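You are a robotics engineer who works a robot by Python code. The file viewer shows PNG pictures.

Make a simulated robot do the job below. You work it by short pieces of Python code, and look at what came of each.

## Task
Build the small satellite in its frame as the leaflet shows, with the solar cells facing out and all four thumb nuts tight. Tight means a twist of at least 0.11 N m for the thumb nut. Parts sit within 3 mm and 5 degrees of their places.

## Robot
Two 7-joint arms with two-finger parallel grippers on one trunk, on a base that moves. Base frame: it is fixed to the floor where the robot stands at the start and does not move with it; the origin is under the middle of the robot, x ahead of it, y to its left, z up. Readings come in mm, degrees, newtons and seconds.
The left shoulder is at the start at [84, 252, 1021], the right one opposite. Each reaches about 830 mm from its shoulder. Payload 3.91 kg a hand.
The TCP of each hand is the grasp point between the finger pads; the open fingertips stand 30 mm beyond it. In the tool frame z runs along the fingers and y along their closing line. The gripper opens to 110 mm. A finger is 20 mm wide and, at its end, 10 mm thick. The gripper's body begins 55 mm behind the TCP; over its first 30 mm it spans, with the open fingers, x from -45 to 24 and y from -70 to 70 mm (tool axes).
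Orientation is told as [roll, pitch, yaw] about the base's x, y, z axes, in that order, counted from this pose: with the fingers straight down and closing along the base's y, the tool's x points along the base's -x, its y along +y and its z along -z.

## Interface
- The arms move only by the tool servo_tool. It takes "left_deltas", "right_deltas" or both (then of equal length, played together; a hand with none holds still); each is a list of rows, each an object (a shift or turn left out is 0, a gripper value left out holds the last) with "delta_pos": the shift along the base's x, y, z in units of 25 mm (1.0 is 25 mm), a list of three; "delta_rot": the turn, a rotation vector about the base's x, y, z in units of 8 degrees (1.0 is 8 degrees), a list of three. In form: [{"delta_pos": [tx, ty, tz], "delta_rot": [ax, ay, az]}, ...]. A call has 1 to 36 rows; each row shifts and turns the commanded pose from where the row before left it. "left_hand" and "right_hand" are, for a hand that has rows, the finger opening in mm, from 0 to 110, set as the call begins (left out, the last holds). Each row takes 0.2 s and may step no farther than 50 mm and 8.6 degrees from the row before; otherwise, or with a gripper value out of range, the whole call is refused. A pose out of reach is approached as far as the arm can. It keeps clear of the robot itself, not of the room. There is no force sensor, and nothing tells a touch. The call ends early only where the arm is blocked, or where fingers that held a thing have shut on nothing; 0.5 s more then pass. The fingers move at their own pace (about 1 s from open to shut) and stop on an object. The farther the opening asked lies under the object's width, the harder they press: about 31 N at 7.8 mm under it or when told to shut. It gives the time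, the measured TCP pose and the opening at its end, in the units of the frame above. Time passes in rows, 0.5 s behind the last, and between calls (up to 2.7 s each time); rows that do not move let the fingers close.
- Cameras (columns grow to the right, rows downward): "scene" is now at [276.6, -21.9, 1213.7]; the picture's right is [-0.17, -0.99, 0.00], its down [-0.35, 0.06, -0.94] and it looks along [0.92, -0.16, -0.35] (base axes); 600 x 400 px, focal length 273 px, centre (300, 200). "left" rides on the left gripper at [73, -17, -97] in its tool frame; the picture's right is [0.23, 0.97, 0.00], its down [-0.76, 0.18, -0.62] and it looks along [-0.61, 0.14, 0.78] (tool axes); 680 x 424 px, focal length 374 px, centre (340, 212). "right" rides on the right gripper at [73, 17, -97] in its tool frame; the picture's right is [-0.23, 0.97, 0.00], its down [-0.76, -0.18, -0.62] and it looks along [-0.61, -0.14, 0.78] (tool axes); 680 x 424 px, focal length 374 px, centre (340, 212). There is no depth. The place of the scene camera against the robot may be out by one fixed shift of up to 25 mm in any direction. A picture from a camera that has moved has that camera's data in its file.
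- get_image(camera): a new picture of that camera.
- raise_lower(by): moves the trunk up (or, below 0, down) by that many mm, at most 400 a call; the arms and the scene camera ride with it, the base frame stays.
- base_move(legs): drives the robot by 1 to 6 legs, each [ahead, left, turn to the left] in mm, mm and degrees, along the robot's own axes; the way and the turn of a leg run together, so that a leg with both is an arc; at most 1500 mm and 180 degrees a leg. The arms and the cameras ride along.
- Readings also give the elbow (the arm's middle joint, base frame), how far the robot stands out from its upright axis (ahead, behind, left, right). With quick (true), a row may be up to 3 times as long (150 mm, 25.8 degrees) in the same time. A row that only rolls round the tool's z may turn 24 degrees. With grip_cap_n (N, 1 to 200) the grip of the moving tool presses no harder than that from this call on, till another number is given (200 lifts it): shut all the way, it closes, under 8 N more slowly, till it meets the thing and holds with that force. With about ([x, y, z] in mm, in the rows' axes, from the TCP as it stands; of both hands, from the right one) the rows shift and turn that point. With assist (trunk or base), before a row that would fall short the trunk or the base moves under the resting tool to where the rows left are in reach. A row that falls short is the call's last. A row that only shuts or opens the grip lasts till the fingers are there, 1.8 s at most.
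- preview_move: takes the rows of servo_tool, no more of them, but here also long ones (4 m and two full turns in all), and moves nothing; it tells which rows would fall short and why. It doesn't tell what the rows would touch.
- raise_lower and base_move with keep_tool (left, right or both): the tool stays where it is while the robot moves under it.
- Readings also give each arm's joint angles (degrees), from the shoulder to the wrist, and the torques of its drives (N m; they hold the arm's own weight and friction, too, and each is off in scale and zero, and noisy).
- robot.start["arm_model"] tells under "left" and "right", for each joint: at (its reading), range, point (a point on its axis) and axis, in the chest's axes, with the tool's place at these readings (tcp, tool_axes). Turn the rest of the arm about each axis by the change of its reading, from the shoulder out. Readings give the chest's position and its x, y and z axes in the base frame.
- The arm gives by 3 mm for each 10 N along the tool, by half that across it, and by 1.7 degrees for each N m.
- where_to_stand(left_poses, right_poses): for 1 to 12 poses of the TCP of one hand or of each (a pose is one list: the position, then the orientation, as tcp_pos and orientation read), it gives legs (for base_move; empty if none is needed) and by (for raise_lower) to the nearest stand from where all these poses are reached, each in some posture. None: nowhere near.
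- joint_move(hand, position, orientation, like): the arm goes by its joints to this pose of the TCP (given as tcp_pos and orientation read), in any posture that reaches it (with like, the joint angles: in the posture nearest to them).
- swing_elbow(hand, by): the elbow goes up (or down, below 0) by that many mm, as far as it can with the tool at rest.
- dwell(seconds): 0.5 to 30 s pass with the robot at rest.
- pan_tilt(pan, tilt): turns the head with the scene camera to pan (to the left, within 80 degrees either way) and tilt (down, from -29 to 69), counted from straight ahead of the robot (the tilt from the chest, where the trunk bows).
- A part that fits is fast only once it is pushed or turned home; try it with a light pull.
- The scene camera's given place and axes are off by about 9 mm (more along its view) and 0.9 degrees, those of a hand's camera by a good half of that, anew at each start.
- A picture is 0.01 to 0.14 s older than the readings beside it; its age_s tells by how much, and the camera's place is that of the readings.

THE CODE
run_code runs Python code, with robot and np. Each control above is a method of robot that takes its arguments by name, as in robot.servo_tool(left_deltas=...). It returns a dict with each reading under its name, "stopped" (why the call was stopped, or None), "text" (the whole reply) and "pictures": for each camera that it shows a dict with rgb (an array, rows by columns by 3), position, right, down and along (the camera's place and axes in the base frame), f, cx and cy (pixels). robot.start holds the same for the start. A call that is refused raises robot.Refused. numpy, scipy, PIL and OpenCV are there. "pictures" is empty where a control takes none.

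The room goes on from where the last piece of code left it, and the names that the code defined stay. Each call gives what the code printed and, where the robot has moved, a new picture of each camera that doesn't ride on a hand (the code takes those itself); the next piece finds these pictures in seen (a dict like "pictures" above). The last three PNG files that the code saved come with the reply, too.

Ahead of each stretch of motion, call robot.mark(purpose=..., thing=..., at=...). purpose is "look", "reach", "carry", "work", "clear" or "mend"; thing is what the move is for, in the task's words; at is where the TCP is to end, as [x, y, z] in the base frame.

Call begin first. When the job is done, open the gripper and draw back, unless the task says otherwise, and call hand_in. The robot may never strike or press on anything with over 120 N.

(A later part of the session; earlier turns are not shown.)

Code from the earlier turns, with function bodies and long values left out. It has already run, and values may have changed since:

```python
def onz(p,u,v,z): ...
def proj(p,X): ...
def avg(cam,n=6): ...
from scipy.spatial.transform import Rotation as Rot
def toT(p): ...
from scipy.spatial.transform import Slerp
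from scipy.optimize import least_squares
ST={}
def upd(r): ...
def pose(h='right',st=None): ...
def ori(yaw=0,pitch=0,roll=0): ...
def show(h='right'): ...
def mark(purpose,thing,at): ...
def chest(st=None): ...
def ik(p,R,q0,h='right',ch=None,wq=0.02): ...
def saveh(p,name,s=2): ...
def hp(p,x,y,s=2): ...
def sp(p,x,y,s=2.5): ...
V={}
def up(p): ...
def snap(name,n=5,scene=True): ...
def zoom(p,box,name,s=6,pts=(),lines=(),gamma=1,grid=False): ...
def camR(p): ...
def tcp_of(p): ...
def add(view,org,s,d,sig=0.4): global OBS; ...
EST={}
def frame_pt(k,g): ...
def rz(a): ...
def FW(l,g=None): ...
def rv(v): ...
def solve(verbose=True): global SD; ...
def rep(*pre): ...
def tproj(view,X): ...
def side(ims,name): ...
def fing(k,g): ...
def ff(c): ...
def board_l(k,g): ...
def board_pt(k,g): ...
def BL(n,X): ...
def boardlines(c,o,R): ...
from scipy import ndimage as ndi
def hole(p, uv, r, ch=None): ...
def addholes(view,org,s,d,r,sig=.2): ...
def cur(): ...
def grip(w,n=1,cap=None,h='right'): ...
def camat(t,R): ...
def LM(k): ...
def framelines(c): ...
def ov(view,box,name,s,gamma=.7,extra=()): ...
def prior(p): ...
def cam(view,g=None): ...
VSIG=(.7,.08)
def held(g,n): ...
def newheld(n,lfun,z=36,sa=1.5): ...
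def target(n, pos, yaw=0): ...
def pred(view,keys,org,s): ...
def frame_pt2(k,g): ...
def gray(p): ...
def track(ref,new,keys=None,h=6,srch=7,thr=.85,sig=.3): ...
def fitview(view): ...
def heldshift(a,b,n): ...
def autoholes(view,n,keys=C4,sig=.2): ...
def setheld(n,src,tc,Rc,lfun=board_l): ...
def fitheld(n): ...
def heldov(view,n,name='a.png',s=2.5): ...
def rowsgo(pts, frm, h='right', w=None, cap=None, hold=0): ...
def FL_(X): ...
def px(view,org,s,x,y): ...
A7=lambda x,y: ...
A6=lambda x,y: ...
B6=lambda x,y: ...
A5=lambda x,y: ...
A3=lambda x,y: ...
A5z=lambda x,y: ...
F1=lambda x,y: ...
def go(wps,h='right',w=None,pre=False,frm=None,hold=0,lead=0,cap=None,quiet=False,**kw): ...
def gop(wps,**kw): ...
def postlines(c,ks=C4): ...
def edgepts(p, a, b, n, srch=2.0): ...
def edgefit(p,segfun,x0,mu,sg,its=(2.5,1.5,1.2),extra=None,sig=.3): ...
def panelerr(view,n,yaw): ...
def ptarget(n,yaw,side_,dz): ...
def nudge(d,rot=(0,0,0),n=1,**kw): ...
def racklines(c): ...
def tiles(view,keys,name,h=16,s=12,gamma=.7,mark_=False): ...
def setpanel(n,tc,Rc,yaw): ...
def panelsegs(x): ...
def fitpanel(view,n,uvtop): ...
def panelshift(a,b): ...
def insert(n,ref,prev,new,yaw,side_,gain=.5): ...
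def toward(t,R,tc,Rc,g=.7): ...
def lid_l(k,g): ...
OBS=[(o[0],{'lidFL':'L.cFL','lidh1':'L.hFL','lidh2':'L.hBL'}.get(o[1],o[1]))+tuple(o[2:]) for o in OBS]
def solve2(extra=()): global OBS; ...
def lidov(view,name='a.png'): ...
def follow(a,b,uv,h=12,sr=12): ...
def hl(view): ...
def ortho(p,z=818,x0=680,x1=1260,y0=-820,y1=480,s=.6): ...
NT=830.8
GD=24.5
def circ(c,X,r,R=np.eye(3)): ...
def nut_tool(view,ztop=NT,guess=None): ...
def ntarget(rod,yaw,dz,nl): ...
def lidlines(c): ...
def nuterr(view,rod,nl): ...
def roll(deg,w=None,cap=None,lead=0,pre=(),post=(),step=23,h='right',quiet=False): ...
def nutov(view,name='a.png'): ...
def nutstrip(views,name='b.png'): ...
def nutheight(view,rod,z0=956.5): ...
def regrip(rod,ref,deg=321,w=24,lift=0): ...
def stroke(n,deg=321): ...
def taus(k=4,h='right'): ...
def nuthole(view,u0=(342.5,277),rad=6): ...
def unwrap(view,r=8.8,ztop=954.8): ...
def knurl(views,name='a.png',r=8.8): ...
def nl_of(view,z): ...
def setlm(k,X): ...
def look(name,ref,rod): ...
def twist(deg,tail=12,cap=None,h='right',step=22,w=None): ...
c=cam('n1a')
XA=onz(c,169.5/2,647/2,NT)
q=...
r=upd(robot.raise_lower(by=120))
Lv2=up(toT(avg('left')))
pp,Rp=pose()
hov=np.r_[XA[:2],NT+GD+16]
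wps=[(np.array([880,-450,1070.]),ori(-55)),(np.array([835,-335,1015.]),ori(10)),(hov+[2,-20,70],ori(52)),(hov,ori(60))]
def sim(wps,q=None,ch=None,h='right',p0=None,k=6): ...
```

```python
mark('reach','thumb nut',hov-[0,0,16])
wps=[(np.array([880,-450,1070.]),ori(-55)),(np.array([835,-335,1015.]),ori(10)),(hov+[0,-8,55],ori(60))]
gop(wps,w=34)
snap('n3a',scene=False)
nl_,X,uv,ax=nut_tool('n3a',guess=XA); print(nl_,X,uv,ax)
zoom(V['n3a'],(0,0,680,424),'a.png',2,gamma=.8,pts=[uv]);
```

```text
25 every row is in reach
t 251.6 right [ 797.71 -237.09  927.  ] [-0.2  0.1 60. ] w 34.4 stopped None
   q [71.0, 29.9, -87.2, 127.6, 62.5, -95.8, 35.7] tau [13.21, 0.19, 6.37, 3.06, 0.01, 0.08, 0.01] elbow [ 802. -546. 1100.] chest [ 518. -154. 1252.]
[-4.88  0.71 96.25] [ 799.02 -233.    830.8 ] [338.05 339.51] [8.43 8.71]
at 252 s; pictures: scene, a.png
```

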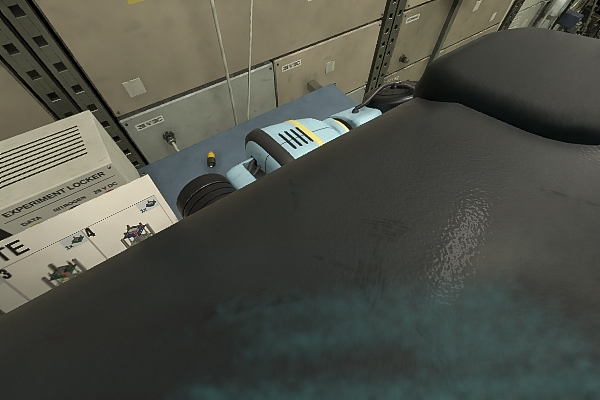

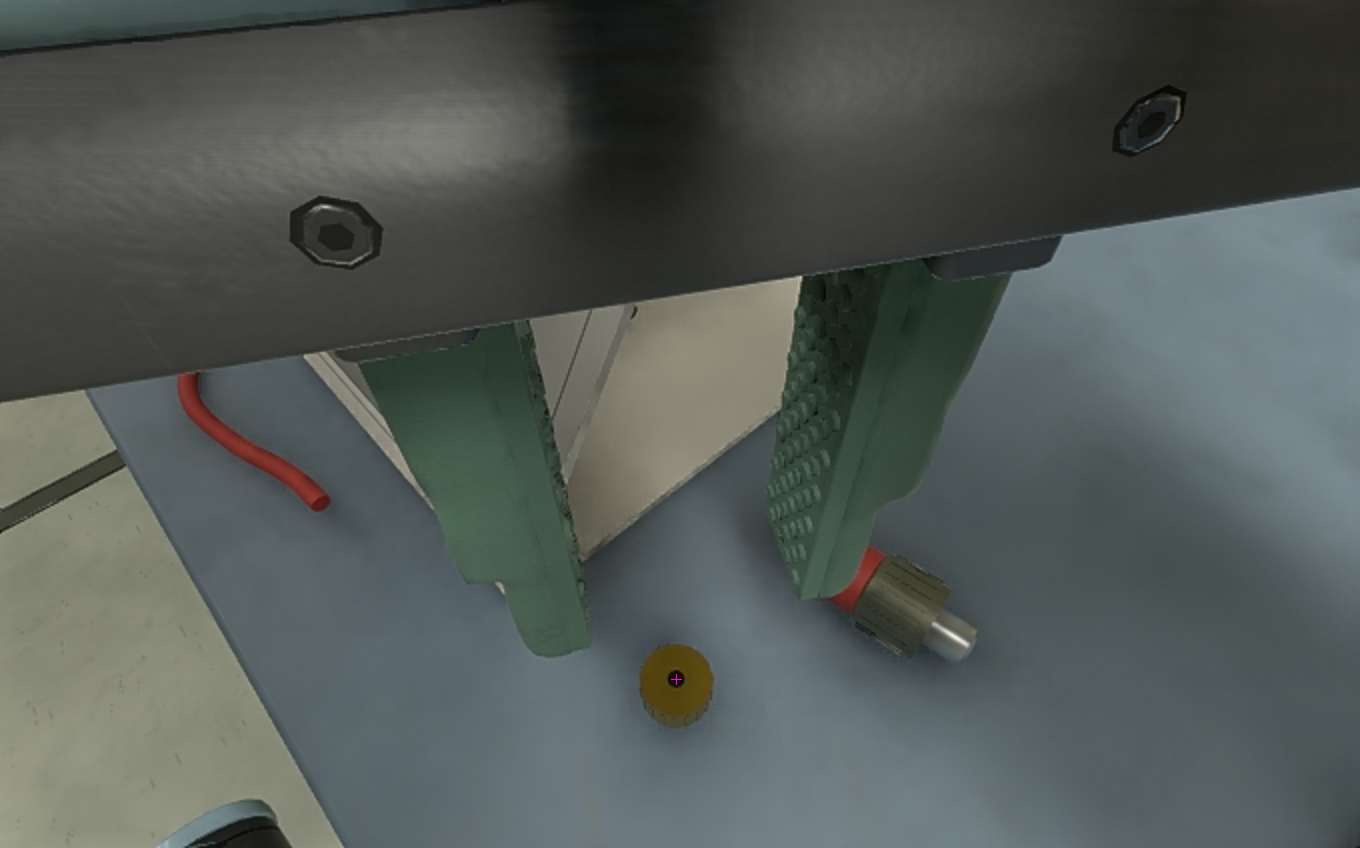

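```python
tc,Rc=cam('n3a')['tcp']; Rg=ori(60); tg=X-Rg@[.3,0,GD]
mark('reach','thumb nut',tg)
gop([(tg+[0,0,25],Rg),(tg+[0,0,4],Rg)],frm=(tc,Rc),step=22)
snap('n3b',scene=False); nl_,X,uv,ax=nut_tool('n3b',guess=X); print(nl_,X,uv,ax)
zoom(V['n3b'],(120,130,560,400),'a.png',3,gamma=.8,pts=[uv]);
```

```text
5 every row is in reach
t 252.9 right [ 801.45 -232.6   859.7 ] [ 0.3 -0.  59.9] w 34.4 stopped None
   q [65.2, 29.2, -91.8, 119.9, 54.2, -88.9, 31.6] tau [13.07, 0.48, 6.04, 4.09, -0.03, 0.03, 0.01] elbow [ 789. -541. 1072.] chest [ 518. -154. 1252.]
[ 0.22  0.85 29.17] [ 799.86 -232.49  830.8 ] [339.51 284.18] [11.21 12.57]
at 253 s; pictures: scene, a.png
```

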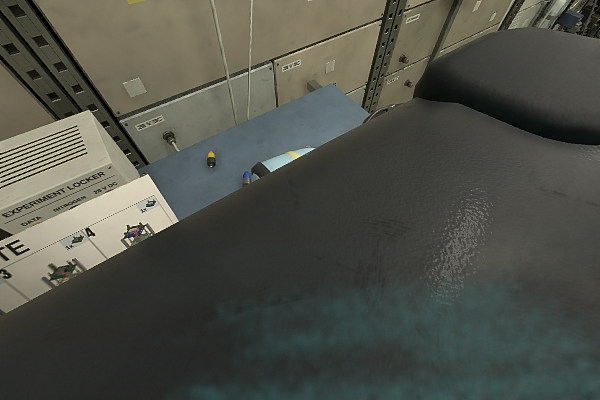

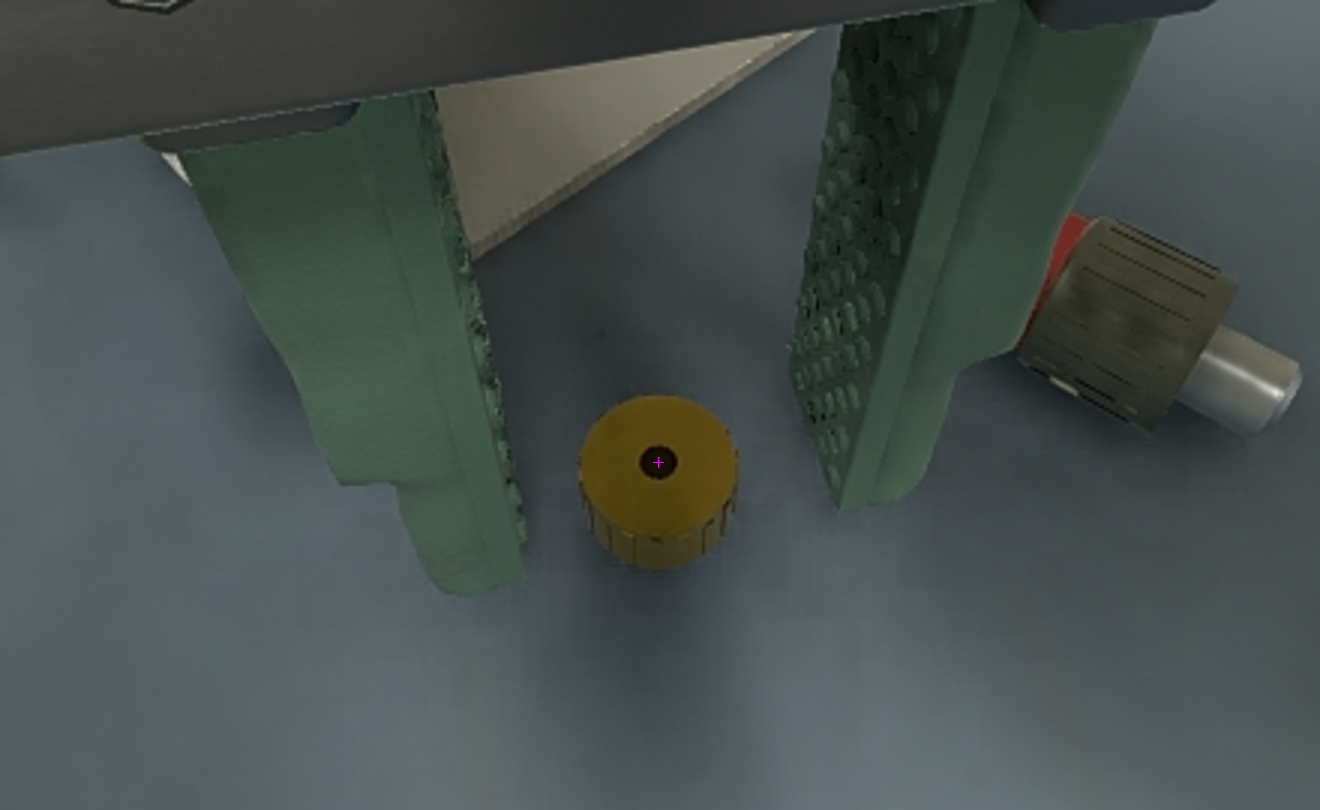

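```python
tc,Rc=cam('n3b')['tcp']; d=Rc@((nl_-[.3,0,GD])*[.7,.6,.97])
nudge(d,n=2); grip(0,cap=26)
snap('n3c',scene=False)
c=cam('n3c');uv,ax=nuthole('n3c');tc,Rc=c['tcp'];X=onz(c,*uv,NT);print(Rc.T@(X-tc),X,uv,ax)
def nutdepth(view,u0=(342.5,277)):
    # depth from the far rim of the nut's top (radius 8.8)
    c=cam(view);tc,Rc=c['tcp'];uv,ax=nuthole(view,u0);X=onz(c,*uv,tc[2]-GD); cd=c['position']-X;a0=np.arctan2(cd[1],cd[0])
    a=V[view]['rgb'].astype(float); ch=(a[...,0]-a[...,2])
    th=a0+np.pi+np.radians(np.arange(-30,31,3)); rr=np.arange(7,11,.02); P_=X+np.stack([np.outer(np.cos(th),rr),np.outer(np.sin(th),rr),0*np.outer(th,rr)],-1)
    u=proj(c,P_); pr=ndi.map_coordinates(ch,[u[...,1]-.5,u[...,0]-.5],order=3); return np.median(rr[np.abs(np.gradient(pr,axis=1)).argmax(1)])
print([(k,nutdepth(k)) for k in ['n1d','n2c','n3c']])
nutstrip(['n1d','n2c','n3c'],'c.png')
```

```text
t 253.6 right [ 800.92 -232.56  855.3 ] [ 0.3 -0.  59.9] w 34.4 stopped None
   q [64.8, 29.1, -92.1, 119.4, 53.6, -88.5, 31.5] tau [13.05, -0.25, 5.96, 4.09, -0.03, 0.06, -0.03] elbow [ 785. -541. 1072.] chest [ 518. -154. 1252.]
t 254.8 right [ 800.92 -232.56  855.2 ] [ 0.3 -0.  59.9] w 15.8 stopped None
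   q [64.8, 29.1, -92.2, 119.4, 53.6, -88.5, 31.5] tau [13.19, -0.09, 6.04, 3.96, -0.01, 0.03, -0.01] elbow [ 785. -541. 1072.] chest [ 518. -154. 1252.]
[ 0.11 -0.07 23.85] [ 800.19 -232.92  830.8 ] [342.04 275.8 ] [11.45 12.7 ]
[('n1d', np.float64(8.959999999999958)), ('n2c', np.float64(8.919999999999959)), ('n3c', np.float64(9.019999999999957))]
at 255 s; pictures: scene, c.png
```

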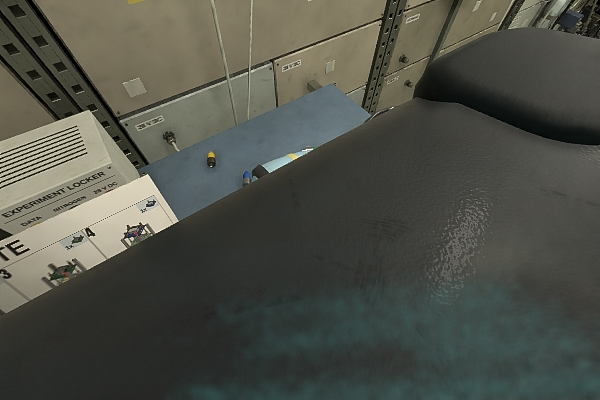

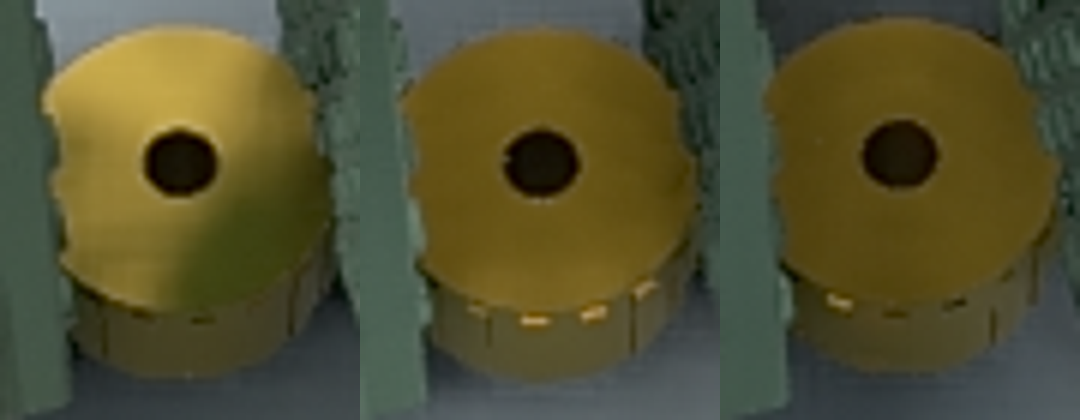

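```python
nl=nl_of('n3c',23.85); pp,Rp=pose()
def carryA(yaw):
    tg,Rg=ntarget('FR',yaw,3,nl)
    return tg,Rg,[(pp+[0,-3,55],ori(60)),(np.array([800,-330,995.]),ori(95)),(np.array([825,-470,1012.]),ori(150)),(tg+[0,0,14],ori(yaw-5)),(tg,Rg)]
tg,Rg,wps=carryA(201)
sim(wps); print(go(wps,pre=True))
```

```text
[ 69.  30. -88. 126.  60. -94.  34.] 0.0 [ 798. -544. 1092.]
[ 81.  49. -83. 139.  75. -94.  -6.] 0.0 [ 766. -636. 1170.]
[ 84.  76. -82. 136.  81. -87. -90.] 0.0 [ 646. -721. 1221.]
[  84.   83.  -83.  125.   83.  -83. -154.] 0.0 [ 604. -733. 1233.]
[  82.   83.  -84.  124.   81.  -81. -159.] 0.0 [ 606. -732. 1230.]
21 every row is in reach
True
at 255 s; pictures: scene
```

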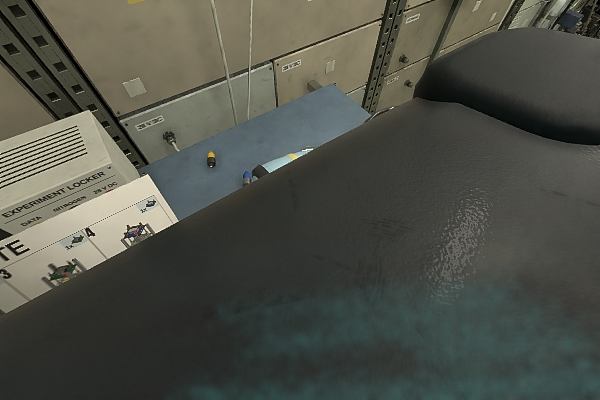

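```python
tg,Rg,wps=carryA(199)
mark('carry','thumb nut',tg)
gop(wps,frm=(pp,Rp))
snap('n3d',scene=False); print(nl_of('n3d',nl[2])); nutov('n3d','b.png')
setlm('ntBR',np.r_[LM('F.rtBR')[:2],954.75])
c=cam('n3d')
ks=[k for k in ['F.rtFL','ntBL','ntBR','lcBR2','rk2b','F.scFR','F.eoFR','F.eiFR','F.baFR','F.scBR','rb','rc'] if 0<proj(c,LM(k))[0]<680 and proj(c,LM(k))[1]<424];print({k:proj(c,LM(k)) for k in ks})
cv=tiles('n3d',ks,'a.png',mark_=True)
```

```text
21 every row is in reach
t 259.4 right [ 851.04 -552.48  990.6 ] [   0.    -0.3 -161. ] w 15.7 stopped None
   q [80.3, 83.0, -81.5, 124.1, 81.6, -82.1, -157.3] tau [9.11, 4.44, 7.15, 1.1, -0.08, 0.12, 0.0] elbow [ 605. -731. 1225.] chest [ 518. -154. 1252.]
[ 0.18 -0.04 23.85]
{'F.rtFL': array([474.14, 313.76]), 'F.scFR': array([270.96, 351.41]), 'F.eoFR': array([264.7 , 338.99]), 'F.eiFR': array([258.61, 364.79]), 'F.baFR': array([287.15, 324.61])}
at 259 s; pictures: scene, b.png, a.png
```

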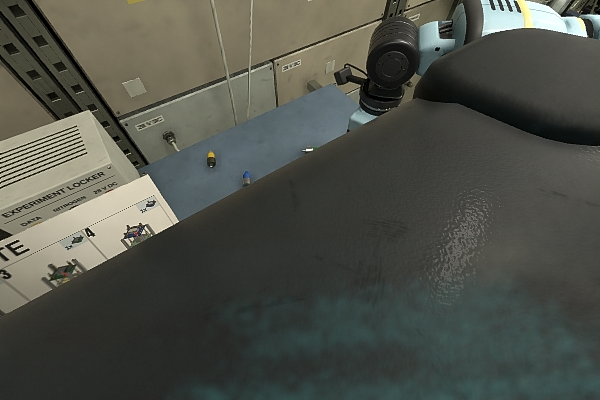

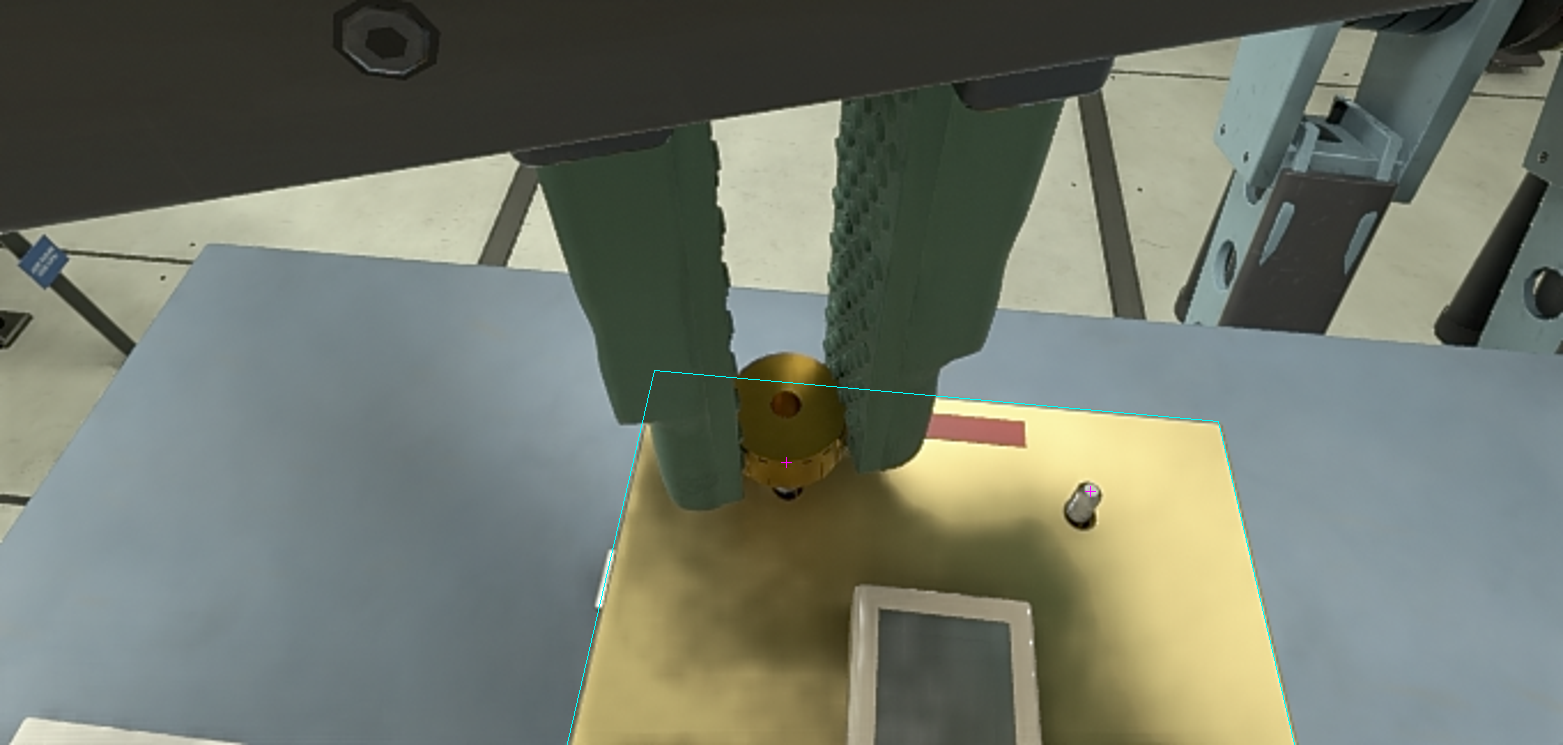

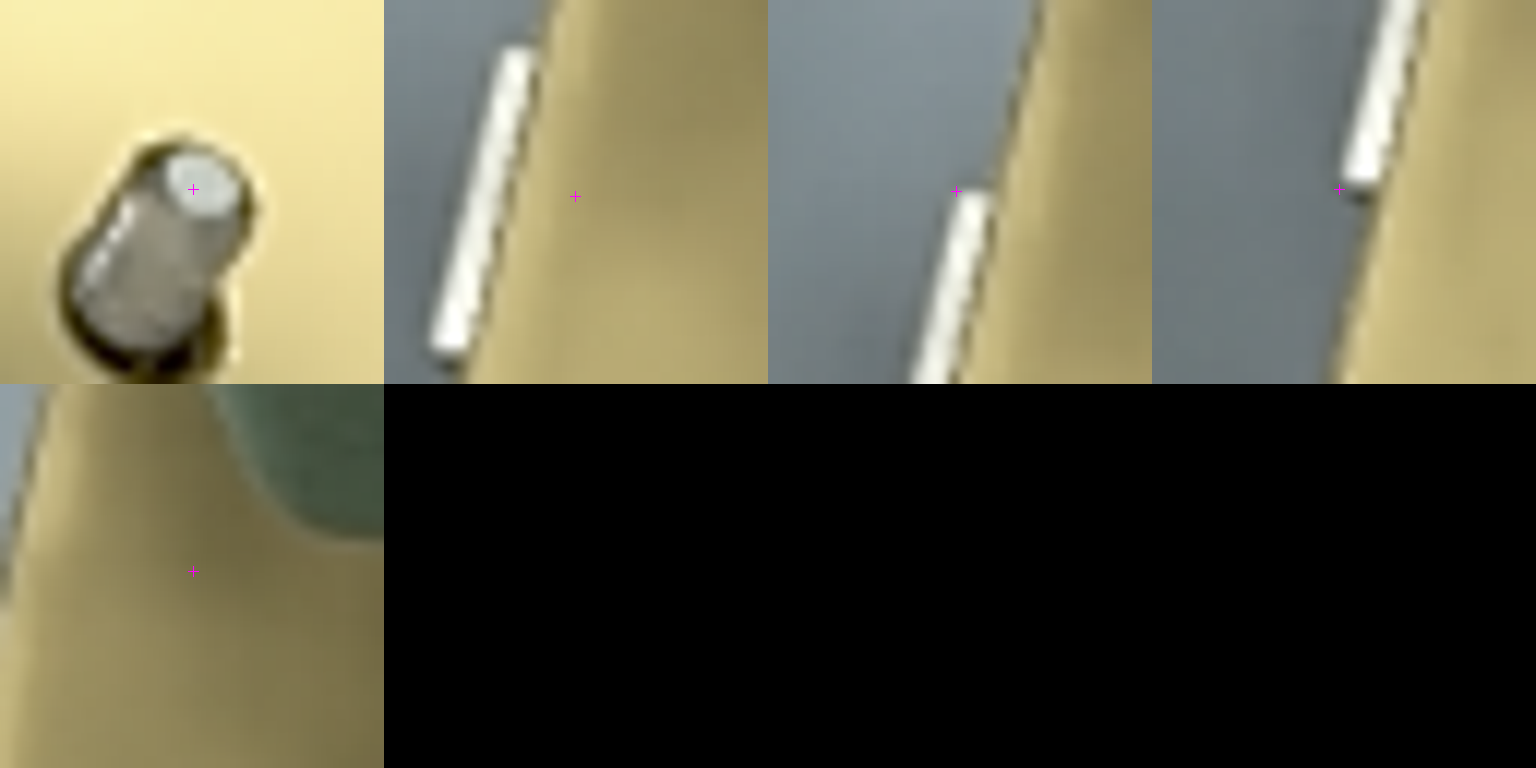

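```python
add('n3d',(0,0),1,{'F.rtFL':cv(202,184),'F.eoFR':cv(957,190),'F.eiFR':cv(1341,184)},.3)
c=cam('n3d'); P2=lambda x,y:(x/2.3,100+y/2.3)
setlm('lcFL',onz(c,*P2(1220,421),941.7)); setlm('st1',onz(c,*P2(1024,422),941.9)); setlm('st2',onz(c,*P2(1026,447),941.9))
setlm('pa1',onz(c,*P2(879,609),952.7)); setlm('pa2',onz(c,*P2(1009,622),952.7)); setlm('tabc',onz(c,*P2(207,243),817.6))
ks=['F.rtFL','lcFL','st1','st2','pa1','pa2','F.rtFR','tabc']
cv1=tiles('n3d',ks,'a.png',mark_=False)
cv2_=tiles('n2h',ks[:7]+['F.scBR'],'b.png',gamma=1.3)
cv3=tiles('n1z',ks,'c.png',gamma=1.3)
```

```text
at 259 s; pictures: a.png, b.png, c.png
```

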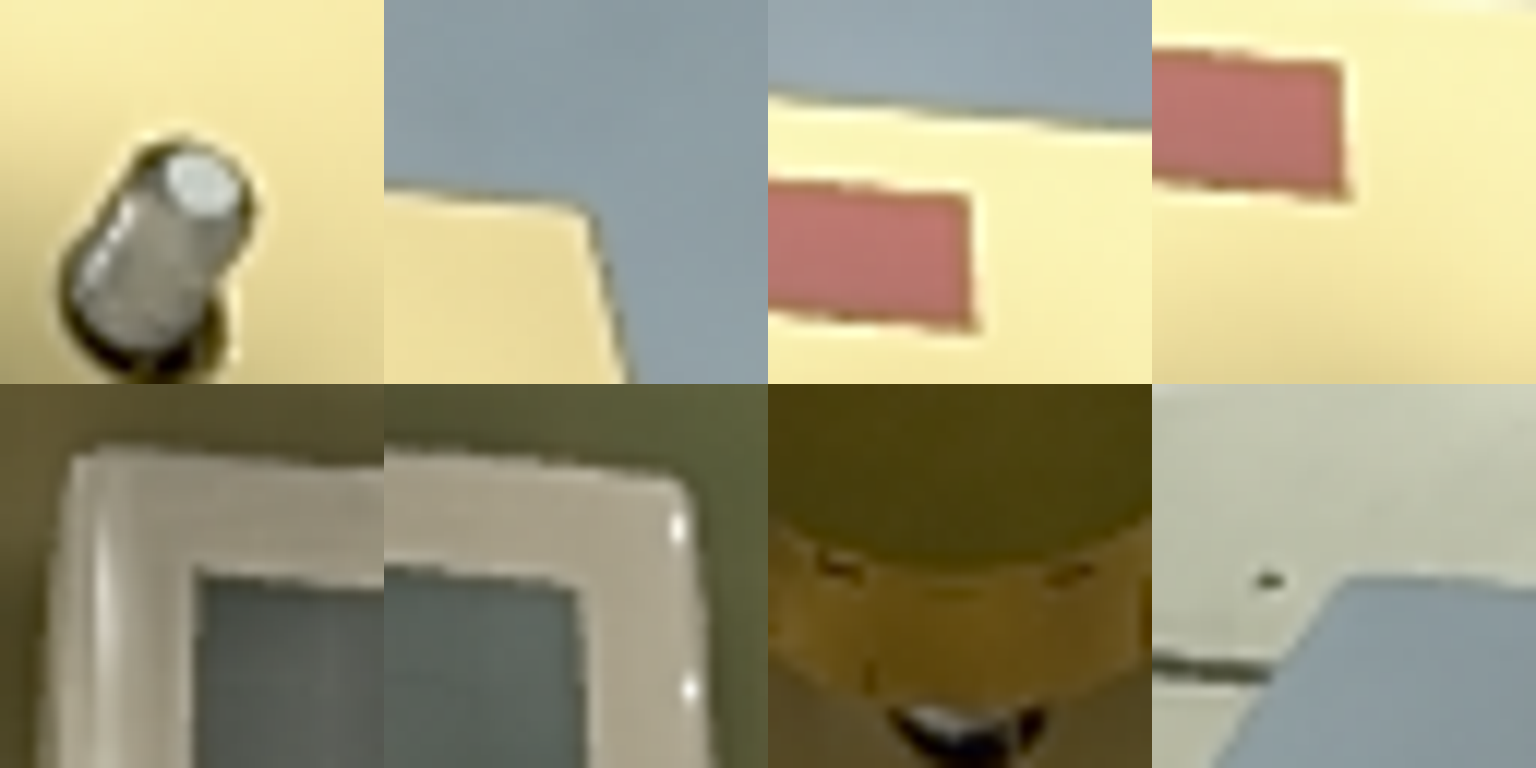

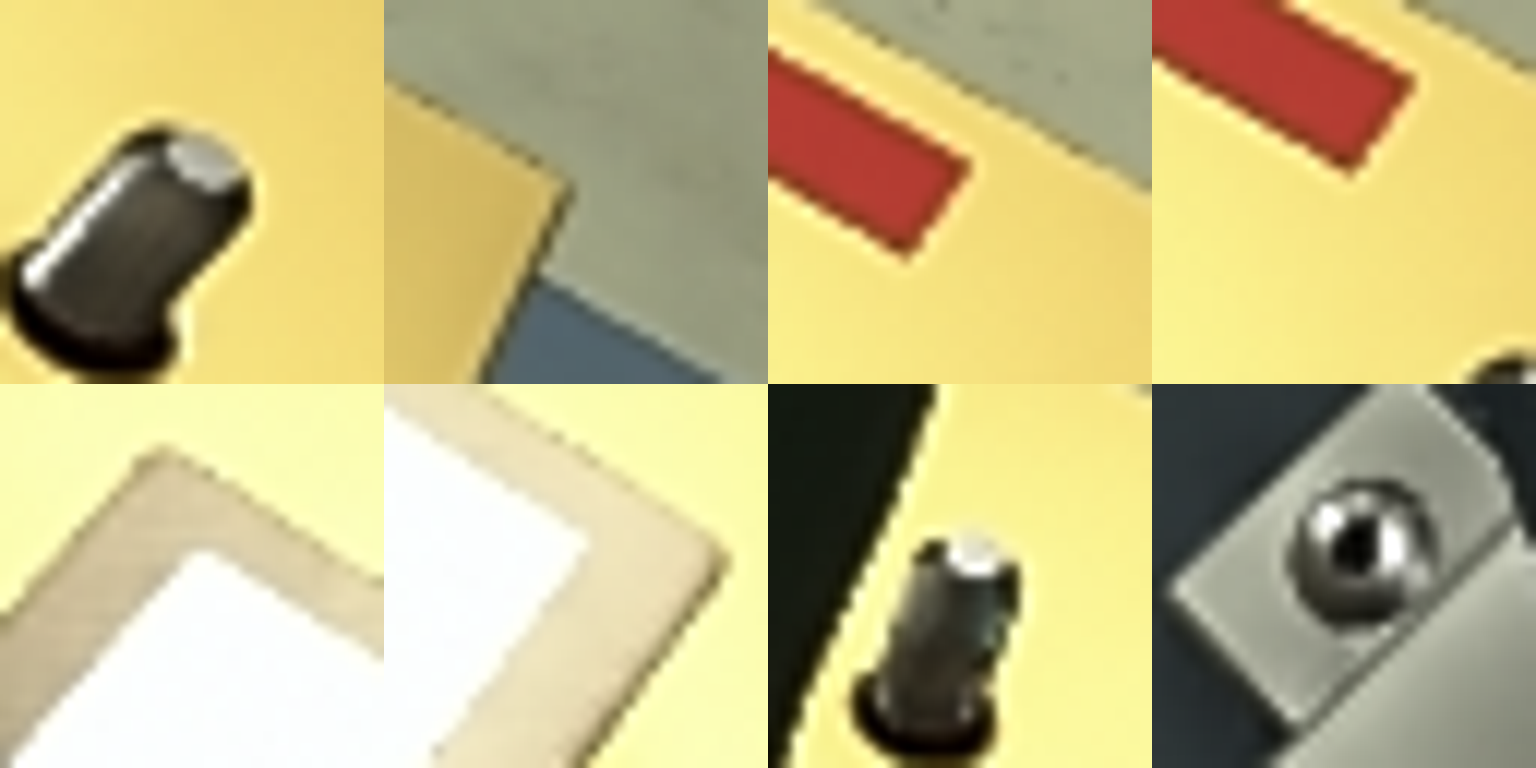

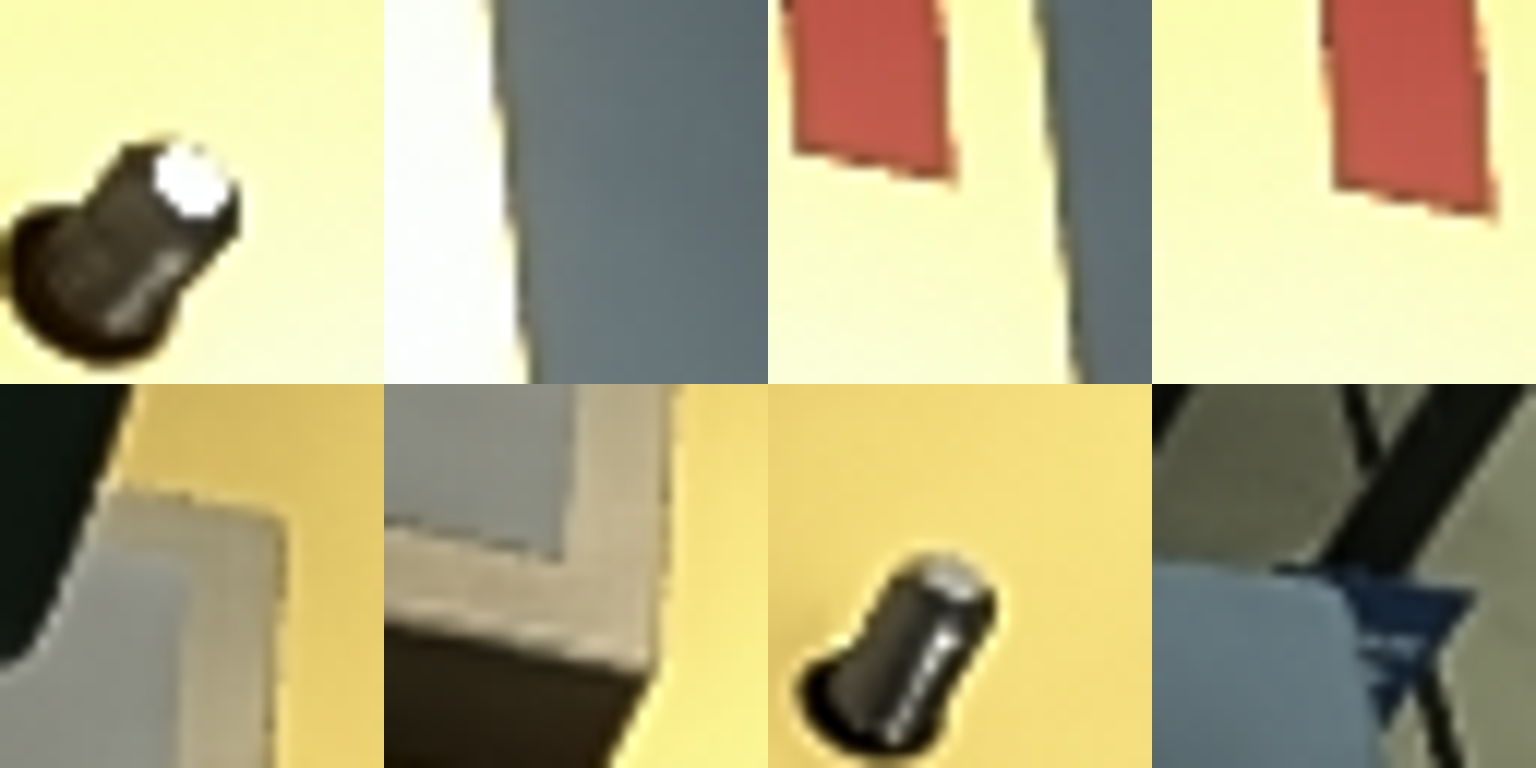

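```python
add('n3d',(0,0),1,{'lcFL':cv1(590,205),'st1':cv1(968,196),'st2':cv1(978,331),'pa1':cv1(199,573),'pa2':cv1(580,589),'tabc':cv1(1344,573)},.3)
add('n2h',(0,0),1,{'F.rtFL':cv2_(203,162),'lcFL':cv2_(572,182),'st1':cv2_(974,163),'st2':cv2_(907,262),'pa1':cv2_(198,543),'pa2':cv2_(590,541),'F.rtFR':cv2_(972,555),'F.scBR':cv2_(1356,546)},.3)
add('n1z',(0,0),1,{'F.rtFL':cv3(190,181),'st1':cv3(955,183),'st2':cv3(797,151),'pa1':cv3(189,569),'pa2':cv3(563,561),'F.rtFR':cv3(948,577),'tabc':cv3(1345,590)},.3)
add('n1z',(0,0),1,{'ntBL':hole(V['n1z'],proj(cam('n1z'),LM('ntBL')),5.5)[0]},.3)
setlm('tmp',np.r_[LM('F.rtBR')[:2],956.86]); add('n2h',(0,0),1,{'tmp':nuthole('n2h')[0]},.4)
def miniba(views,keys):
    nm=['%s:%d'%(v,i) for v in views for i in range(6)]+['%s:%d'%(k,i) for k in keys for i in range(3)]
    x0=np.array([EST.get(k,0) for k in nm]); ob={v:[o for o in OBS if o[0]==v and o[1][0]!='@'] for v in views}
    def f(x,raw=False):
        EST.update(zip(nm,x)); r=[]
        for v in views:
            e=proj(cam(v),np.array([LM(o[1]) for o in ob[v]]))-np.array([o[2:4] for o in ob[v]])
            if raw: print(v,{o[1]:x_.round(1) for o,x_ in zip(ob[v],e)})
            r+=list((e/np.array([o[4] for o in ob[v]])[:,None]).ravel())
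        d=x[:6*len(views)].reshape(-1,6); return np.r_[r,d[:,:3].ravel()/VSIG[0],d[:,3:].ravel()/VSIG[1],(x-x0)[6*len(views):]/3]
    s=least_squares(f,x0,loss='soft_l1'); f(s.x,True); print({k:LM(k) for k in keys}); print(s.x[:6*len(views)].reshape(-1,6))
miniba(['n3d','n2h','n1z'],['lcFL','st1','st2','pa1','pa2','tabc'])
print(nuterr('n3d','FR',nl),VSIG)
```

```text
n3d {'F.rtFL': array([0., 0.]), 'F.eoFR': array([-0. , -0.1]), 'F.eiFR': array([-0.1,  0.3]), 'lcFL': array([-0.1,  0.1]), 'st1': array([ 0.1, -0. ]), 'st2': array([-0.1,  0.1]), 'pa1': array([-0.1, -0.1]), 'pa2': array([ 0.2, -0.1]), 'tabc': array([ 0.1, -0.1])}
n2h {'F.rtFL': array([-0.1, -0.2]), 'lcFL': array([ 0.1, -0. ]), 'st1': array([-0.1,  0. ]), 'st2': array([ 0.1, -0.4]), 'pa1': array([0.2, 0.6]), 'pa2': array([-0.2,  0.1]), 'F.rtFR': array([ 0.1, -0. ]), 'F.scBR': array([0. , 0.2]), 'tmp': array([ 0., -0.])}
n1z {'F.rtFL': array([-0.2,  0.1]), 'st1': array([ 0., -0.]), 'st2': array([-0.2,  0.2]), 'pa1': array([ 0.1, -0.2]), 'pa2': array([ 0.1, -0.1]), 'F.rtFR': array([0.3, 0.1]), 'tabc': array([-0.1, -0.1]), 'ntBL': array([-0. , -0.1])}
{'lcFL': array([ 833.06, -477.59,  941.26]), 'st1': array([ 836.53, -512.  ,  941.96]), 'st2': array([ 841.36, -512.01,  941.61]), 'pa1': array([ 874.23, -537.16,  952.67]), 'pa2': array([ 874.43, -519.06,  952.95]), 'tabc': array([ 716.96, -798.15,  815.08])}
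[[-0.09 -0.12 -0.45 -0.   -0.04 -0.04]
 [ 0.96  0.14 -0.49  0.06 -0.01  0.07]
 [-0.04  0.37  0.34 -0.03 -0.04 -0.  ]]
[-1.05 -0.19  3.39] (0.7, 0.08)
at 259 s; pictures: none, as the robot has not moved
```

```python
nl=nl_of('n3d',23.85)
e=nuterr('n3d','FR',nl); nudge(-np.array([.7,.7,.95])*(e-[0,0,1])); e=look('n3e','n3d','FR')
```

```text
t 260.0 right [ 851.44 -552.8   988.3 ] [   0.    -0.3 -161.1] w 15.7 stopped None
   q [80.0, 82.7, -81.7, 124.0, 81.3, -81.9, -157.0] tau [8.94, 3.79, 7.09, 0.92, -0.06, 0.11, 0.01] elbow [ 605. -733. 1226.] chest [ 518. -154. 1252.]
tracked ['F.rtFL', 'F.eoFR', 'F.eiFR', 'lcFL', 'st1', 'st2', 'pa1', 'pa2']
n3e n 8 med 0.12 d [ 0.38 -0.39 -0.3   0.05 -0.06 -0.  ] dropped []
err [-0.53  0.34  0.74] nl [ 0.17 -0.04 23.85] tc [ 851.28 -552.15  987.34]
at 260 s; pictures: scene
```

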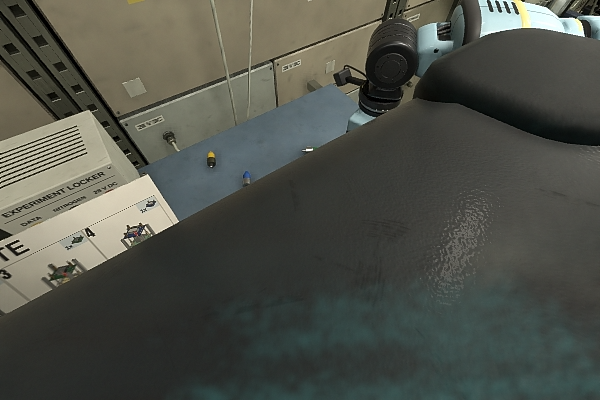

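```python
Z3=(np.zeros(3),np.eye(3))
rowsgo([([.4,-.25,-.5],None),([.4,-.25,-2],None),([.4,-.25,-3.7],None)],Z3); e=look('n3f','n3d','FR')
nutstrip(['n3d','n3e','n3f'],'c.png')
```

```text
t 260.9 right [ 852.36 -554.5   984.3 ] [   0.    -0.3 -161.1] w 15.7 stopped None
   q [79.6, 82.6, -81.9, 123.6, 80.9, -81.4, -157.2] tau [8.96, 4.23, 7.07, 1.29, -0.08, 0.12, 0.04] elbow [ 606. -730. 1227.] chest [ 518. -154. 1252.]
tracked ['F.rtFL', 'lcFL', 'st1', 'st2', 'pa1', 'pa2']
n3f n 6 med 0.16 d [-0.41  0.62 -0.03 -0.01 -0.02 -0.01] dropped []
err [ 0.35 -0.41 -2.55] nl [ 0.18 -0.06 23.85] tc [ 852.16 -552.85  984.05]
at 261 s; pictures: scene, c.png
```

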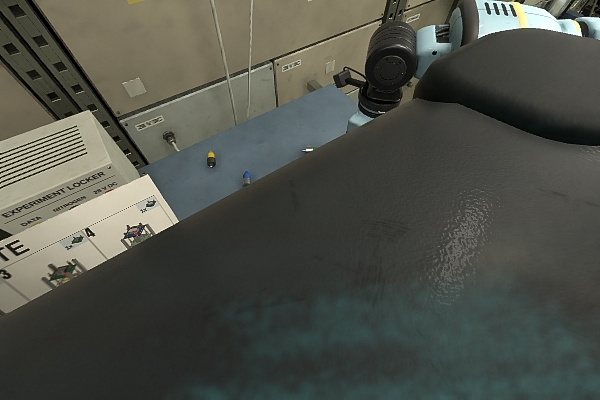

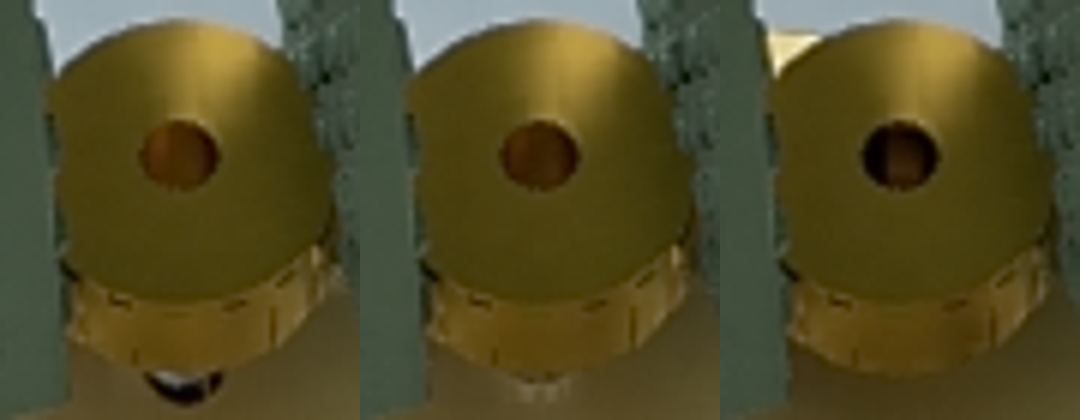

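```python
nudge([-.2,.2,-3.5],n=3); e=look('n3g','n3d','FR'); print(nutheight('n3g','FR'))
c=cam('n3g'); tc,Rc=c['tcp']
# finger outline at tip level for the sweep check
ls=[proj(c,np.array([tc+Rc@[x,s*y,z] for x,y in [(10,7.9),(10,17.9),(-10,17.9),(-10,7.9),(10,7.9)]])) for s in (1,-1) for z in (30,)]
zoom(V['n3g'],(240,220,440,380),'a.png',6,gamma=.7,lines=ls+[circ(c,tc+Rc@[0,0,30],20.5),circ(c,np.r_[tc[:2],952.7],22.2)]);
```

```text
t 261.9 right [ 850.95 -552.43  983.2 ] [   0.    -0.3 -160.8] w 15.7 stopped None
   q [79.3, 82.5, -82.0, 123.6, 80.6, -81.0, -157.5] tau [8.03, 4.12, 6.51, 1.39, 0.16, 0.06, -0.05] elbow [ 606. -730. 1227.] chest [ 518. -154. 1252.]
tracked ['F.rtFL', 'lcFL', 'st1', 'st2', 'pa1', 'pa2', 'tabc']
n3g n 7 med 0.13 d [-0.01 -0.02 -0.91 -0.03 -0.02 -0.04] dropped []
err [ 0.02 -0.09 -4.99] nl [ 0.31 -0.05 23.85] tc [ 851.8  -552.54  981.62]
(957.45, array([0.12, 0.  ]), array([11.3 , 12.88]))
at 262 s; pictures: scene, a.png
```

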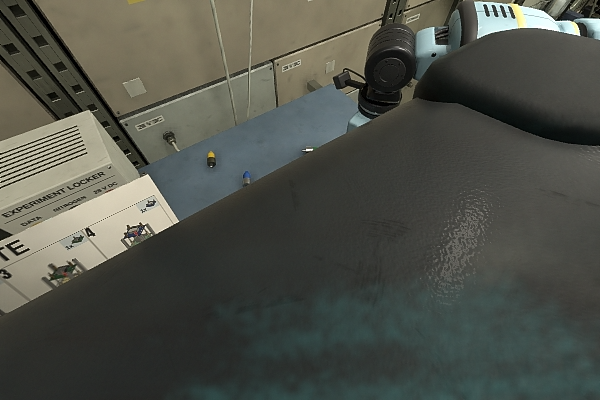

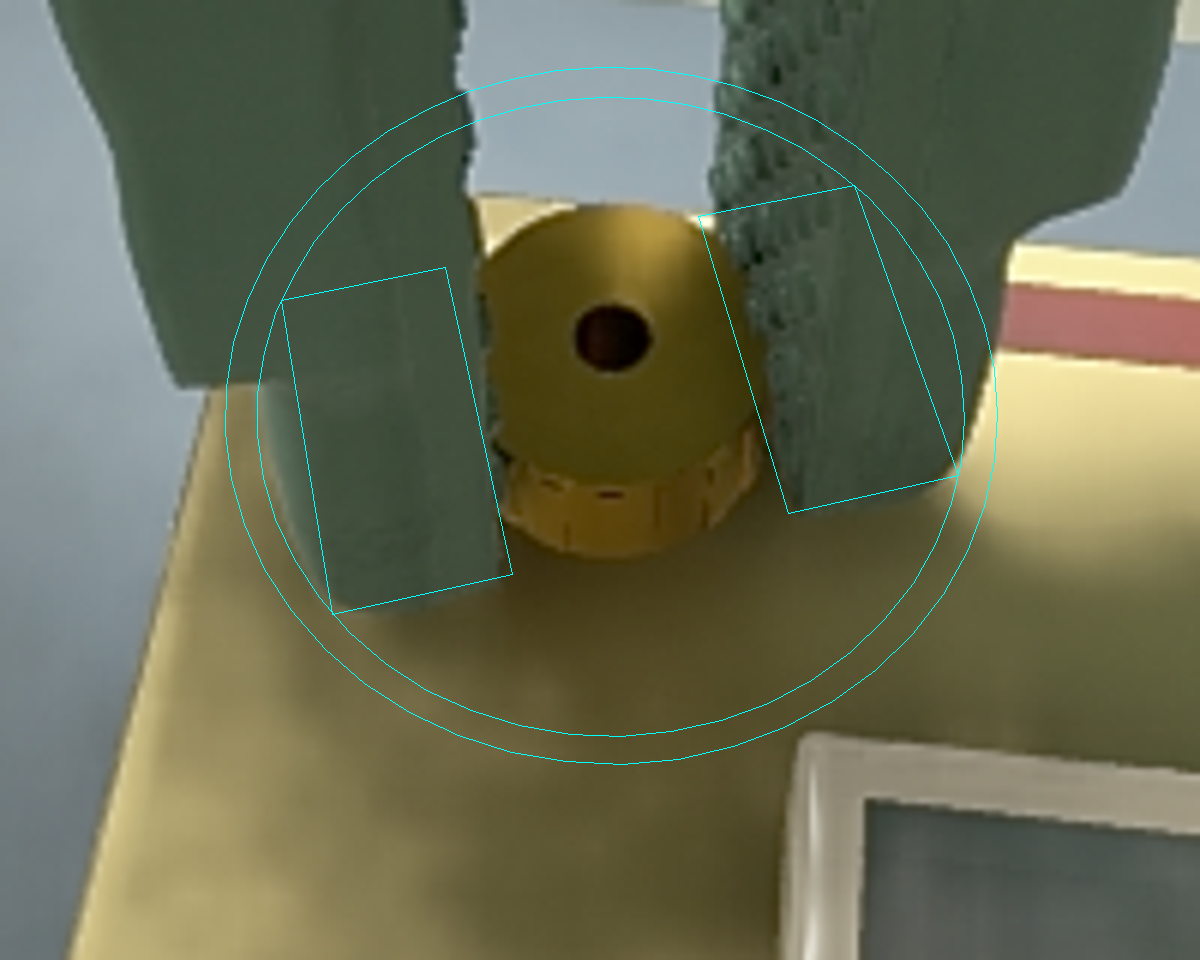

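```python
mark('work','thumb nut',np.r_[LM('F.rtFR')[:2],979.5])
roll(-322,step=22); snap('n3h',scene=False); print(nl_of('n3h',23.85))
nutov('n3h')
if not ST['stopped']: n=regrip('FR','n3d',deg=322,lift=4)
nutstrip(['n3g','n3h',n,n+'c'],'c.png')
```

```text
t 265.4 right [ 851.76 -551.95  979.8 ] [  -0.1   -0.3 -123.3] w 15.7 stopped None
   q [74.3, 82.3, -76.9, 123.4, 80.2, -81.5, 164.8] tau [7.93, 4.59, 6.55, 1.25, 0.07, 0.09, 0.05] elbow [ 606. -733. 1227.] chest [ 517. -154. 1252.]
[ 0.31 -0.07 23.85]
tracked ['F.rtFL', 'lcFL', 'st1', 'st2', 'pa1', 'pa2', 'tabc']
q7 n 7 med 0.11 d [-0.31  0.08 -0.3   0.02 -0.03  0.05] dropped []
height (956.92, array([ 0.02, -0.  ]), array([11.26, 12.89])) d [-0.06 -0.48  0.77]
t 271.2 right [ 852.11 -552.35  980.7 ] [   0.2   -0.2 -160.9] w 16.3 stopped None
   q [80.0, 82.5, -83.0, 123.7, 80.2, -80.7, -157.2] tau [11.72, 4.76, 8.94, 1.46, 0.02, -0.23, -0.02] elbow [ 608. -731. 1225.] chest [ 518. -154. 1252.]
at 271 s; pictures: scene, a.png, c.png
```

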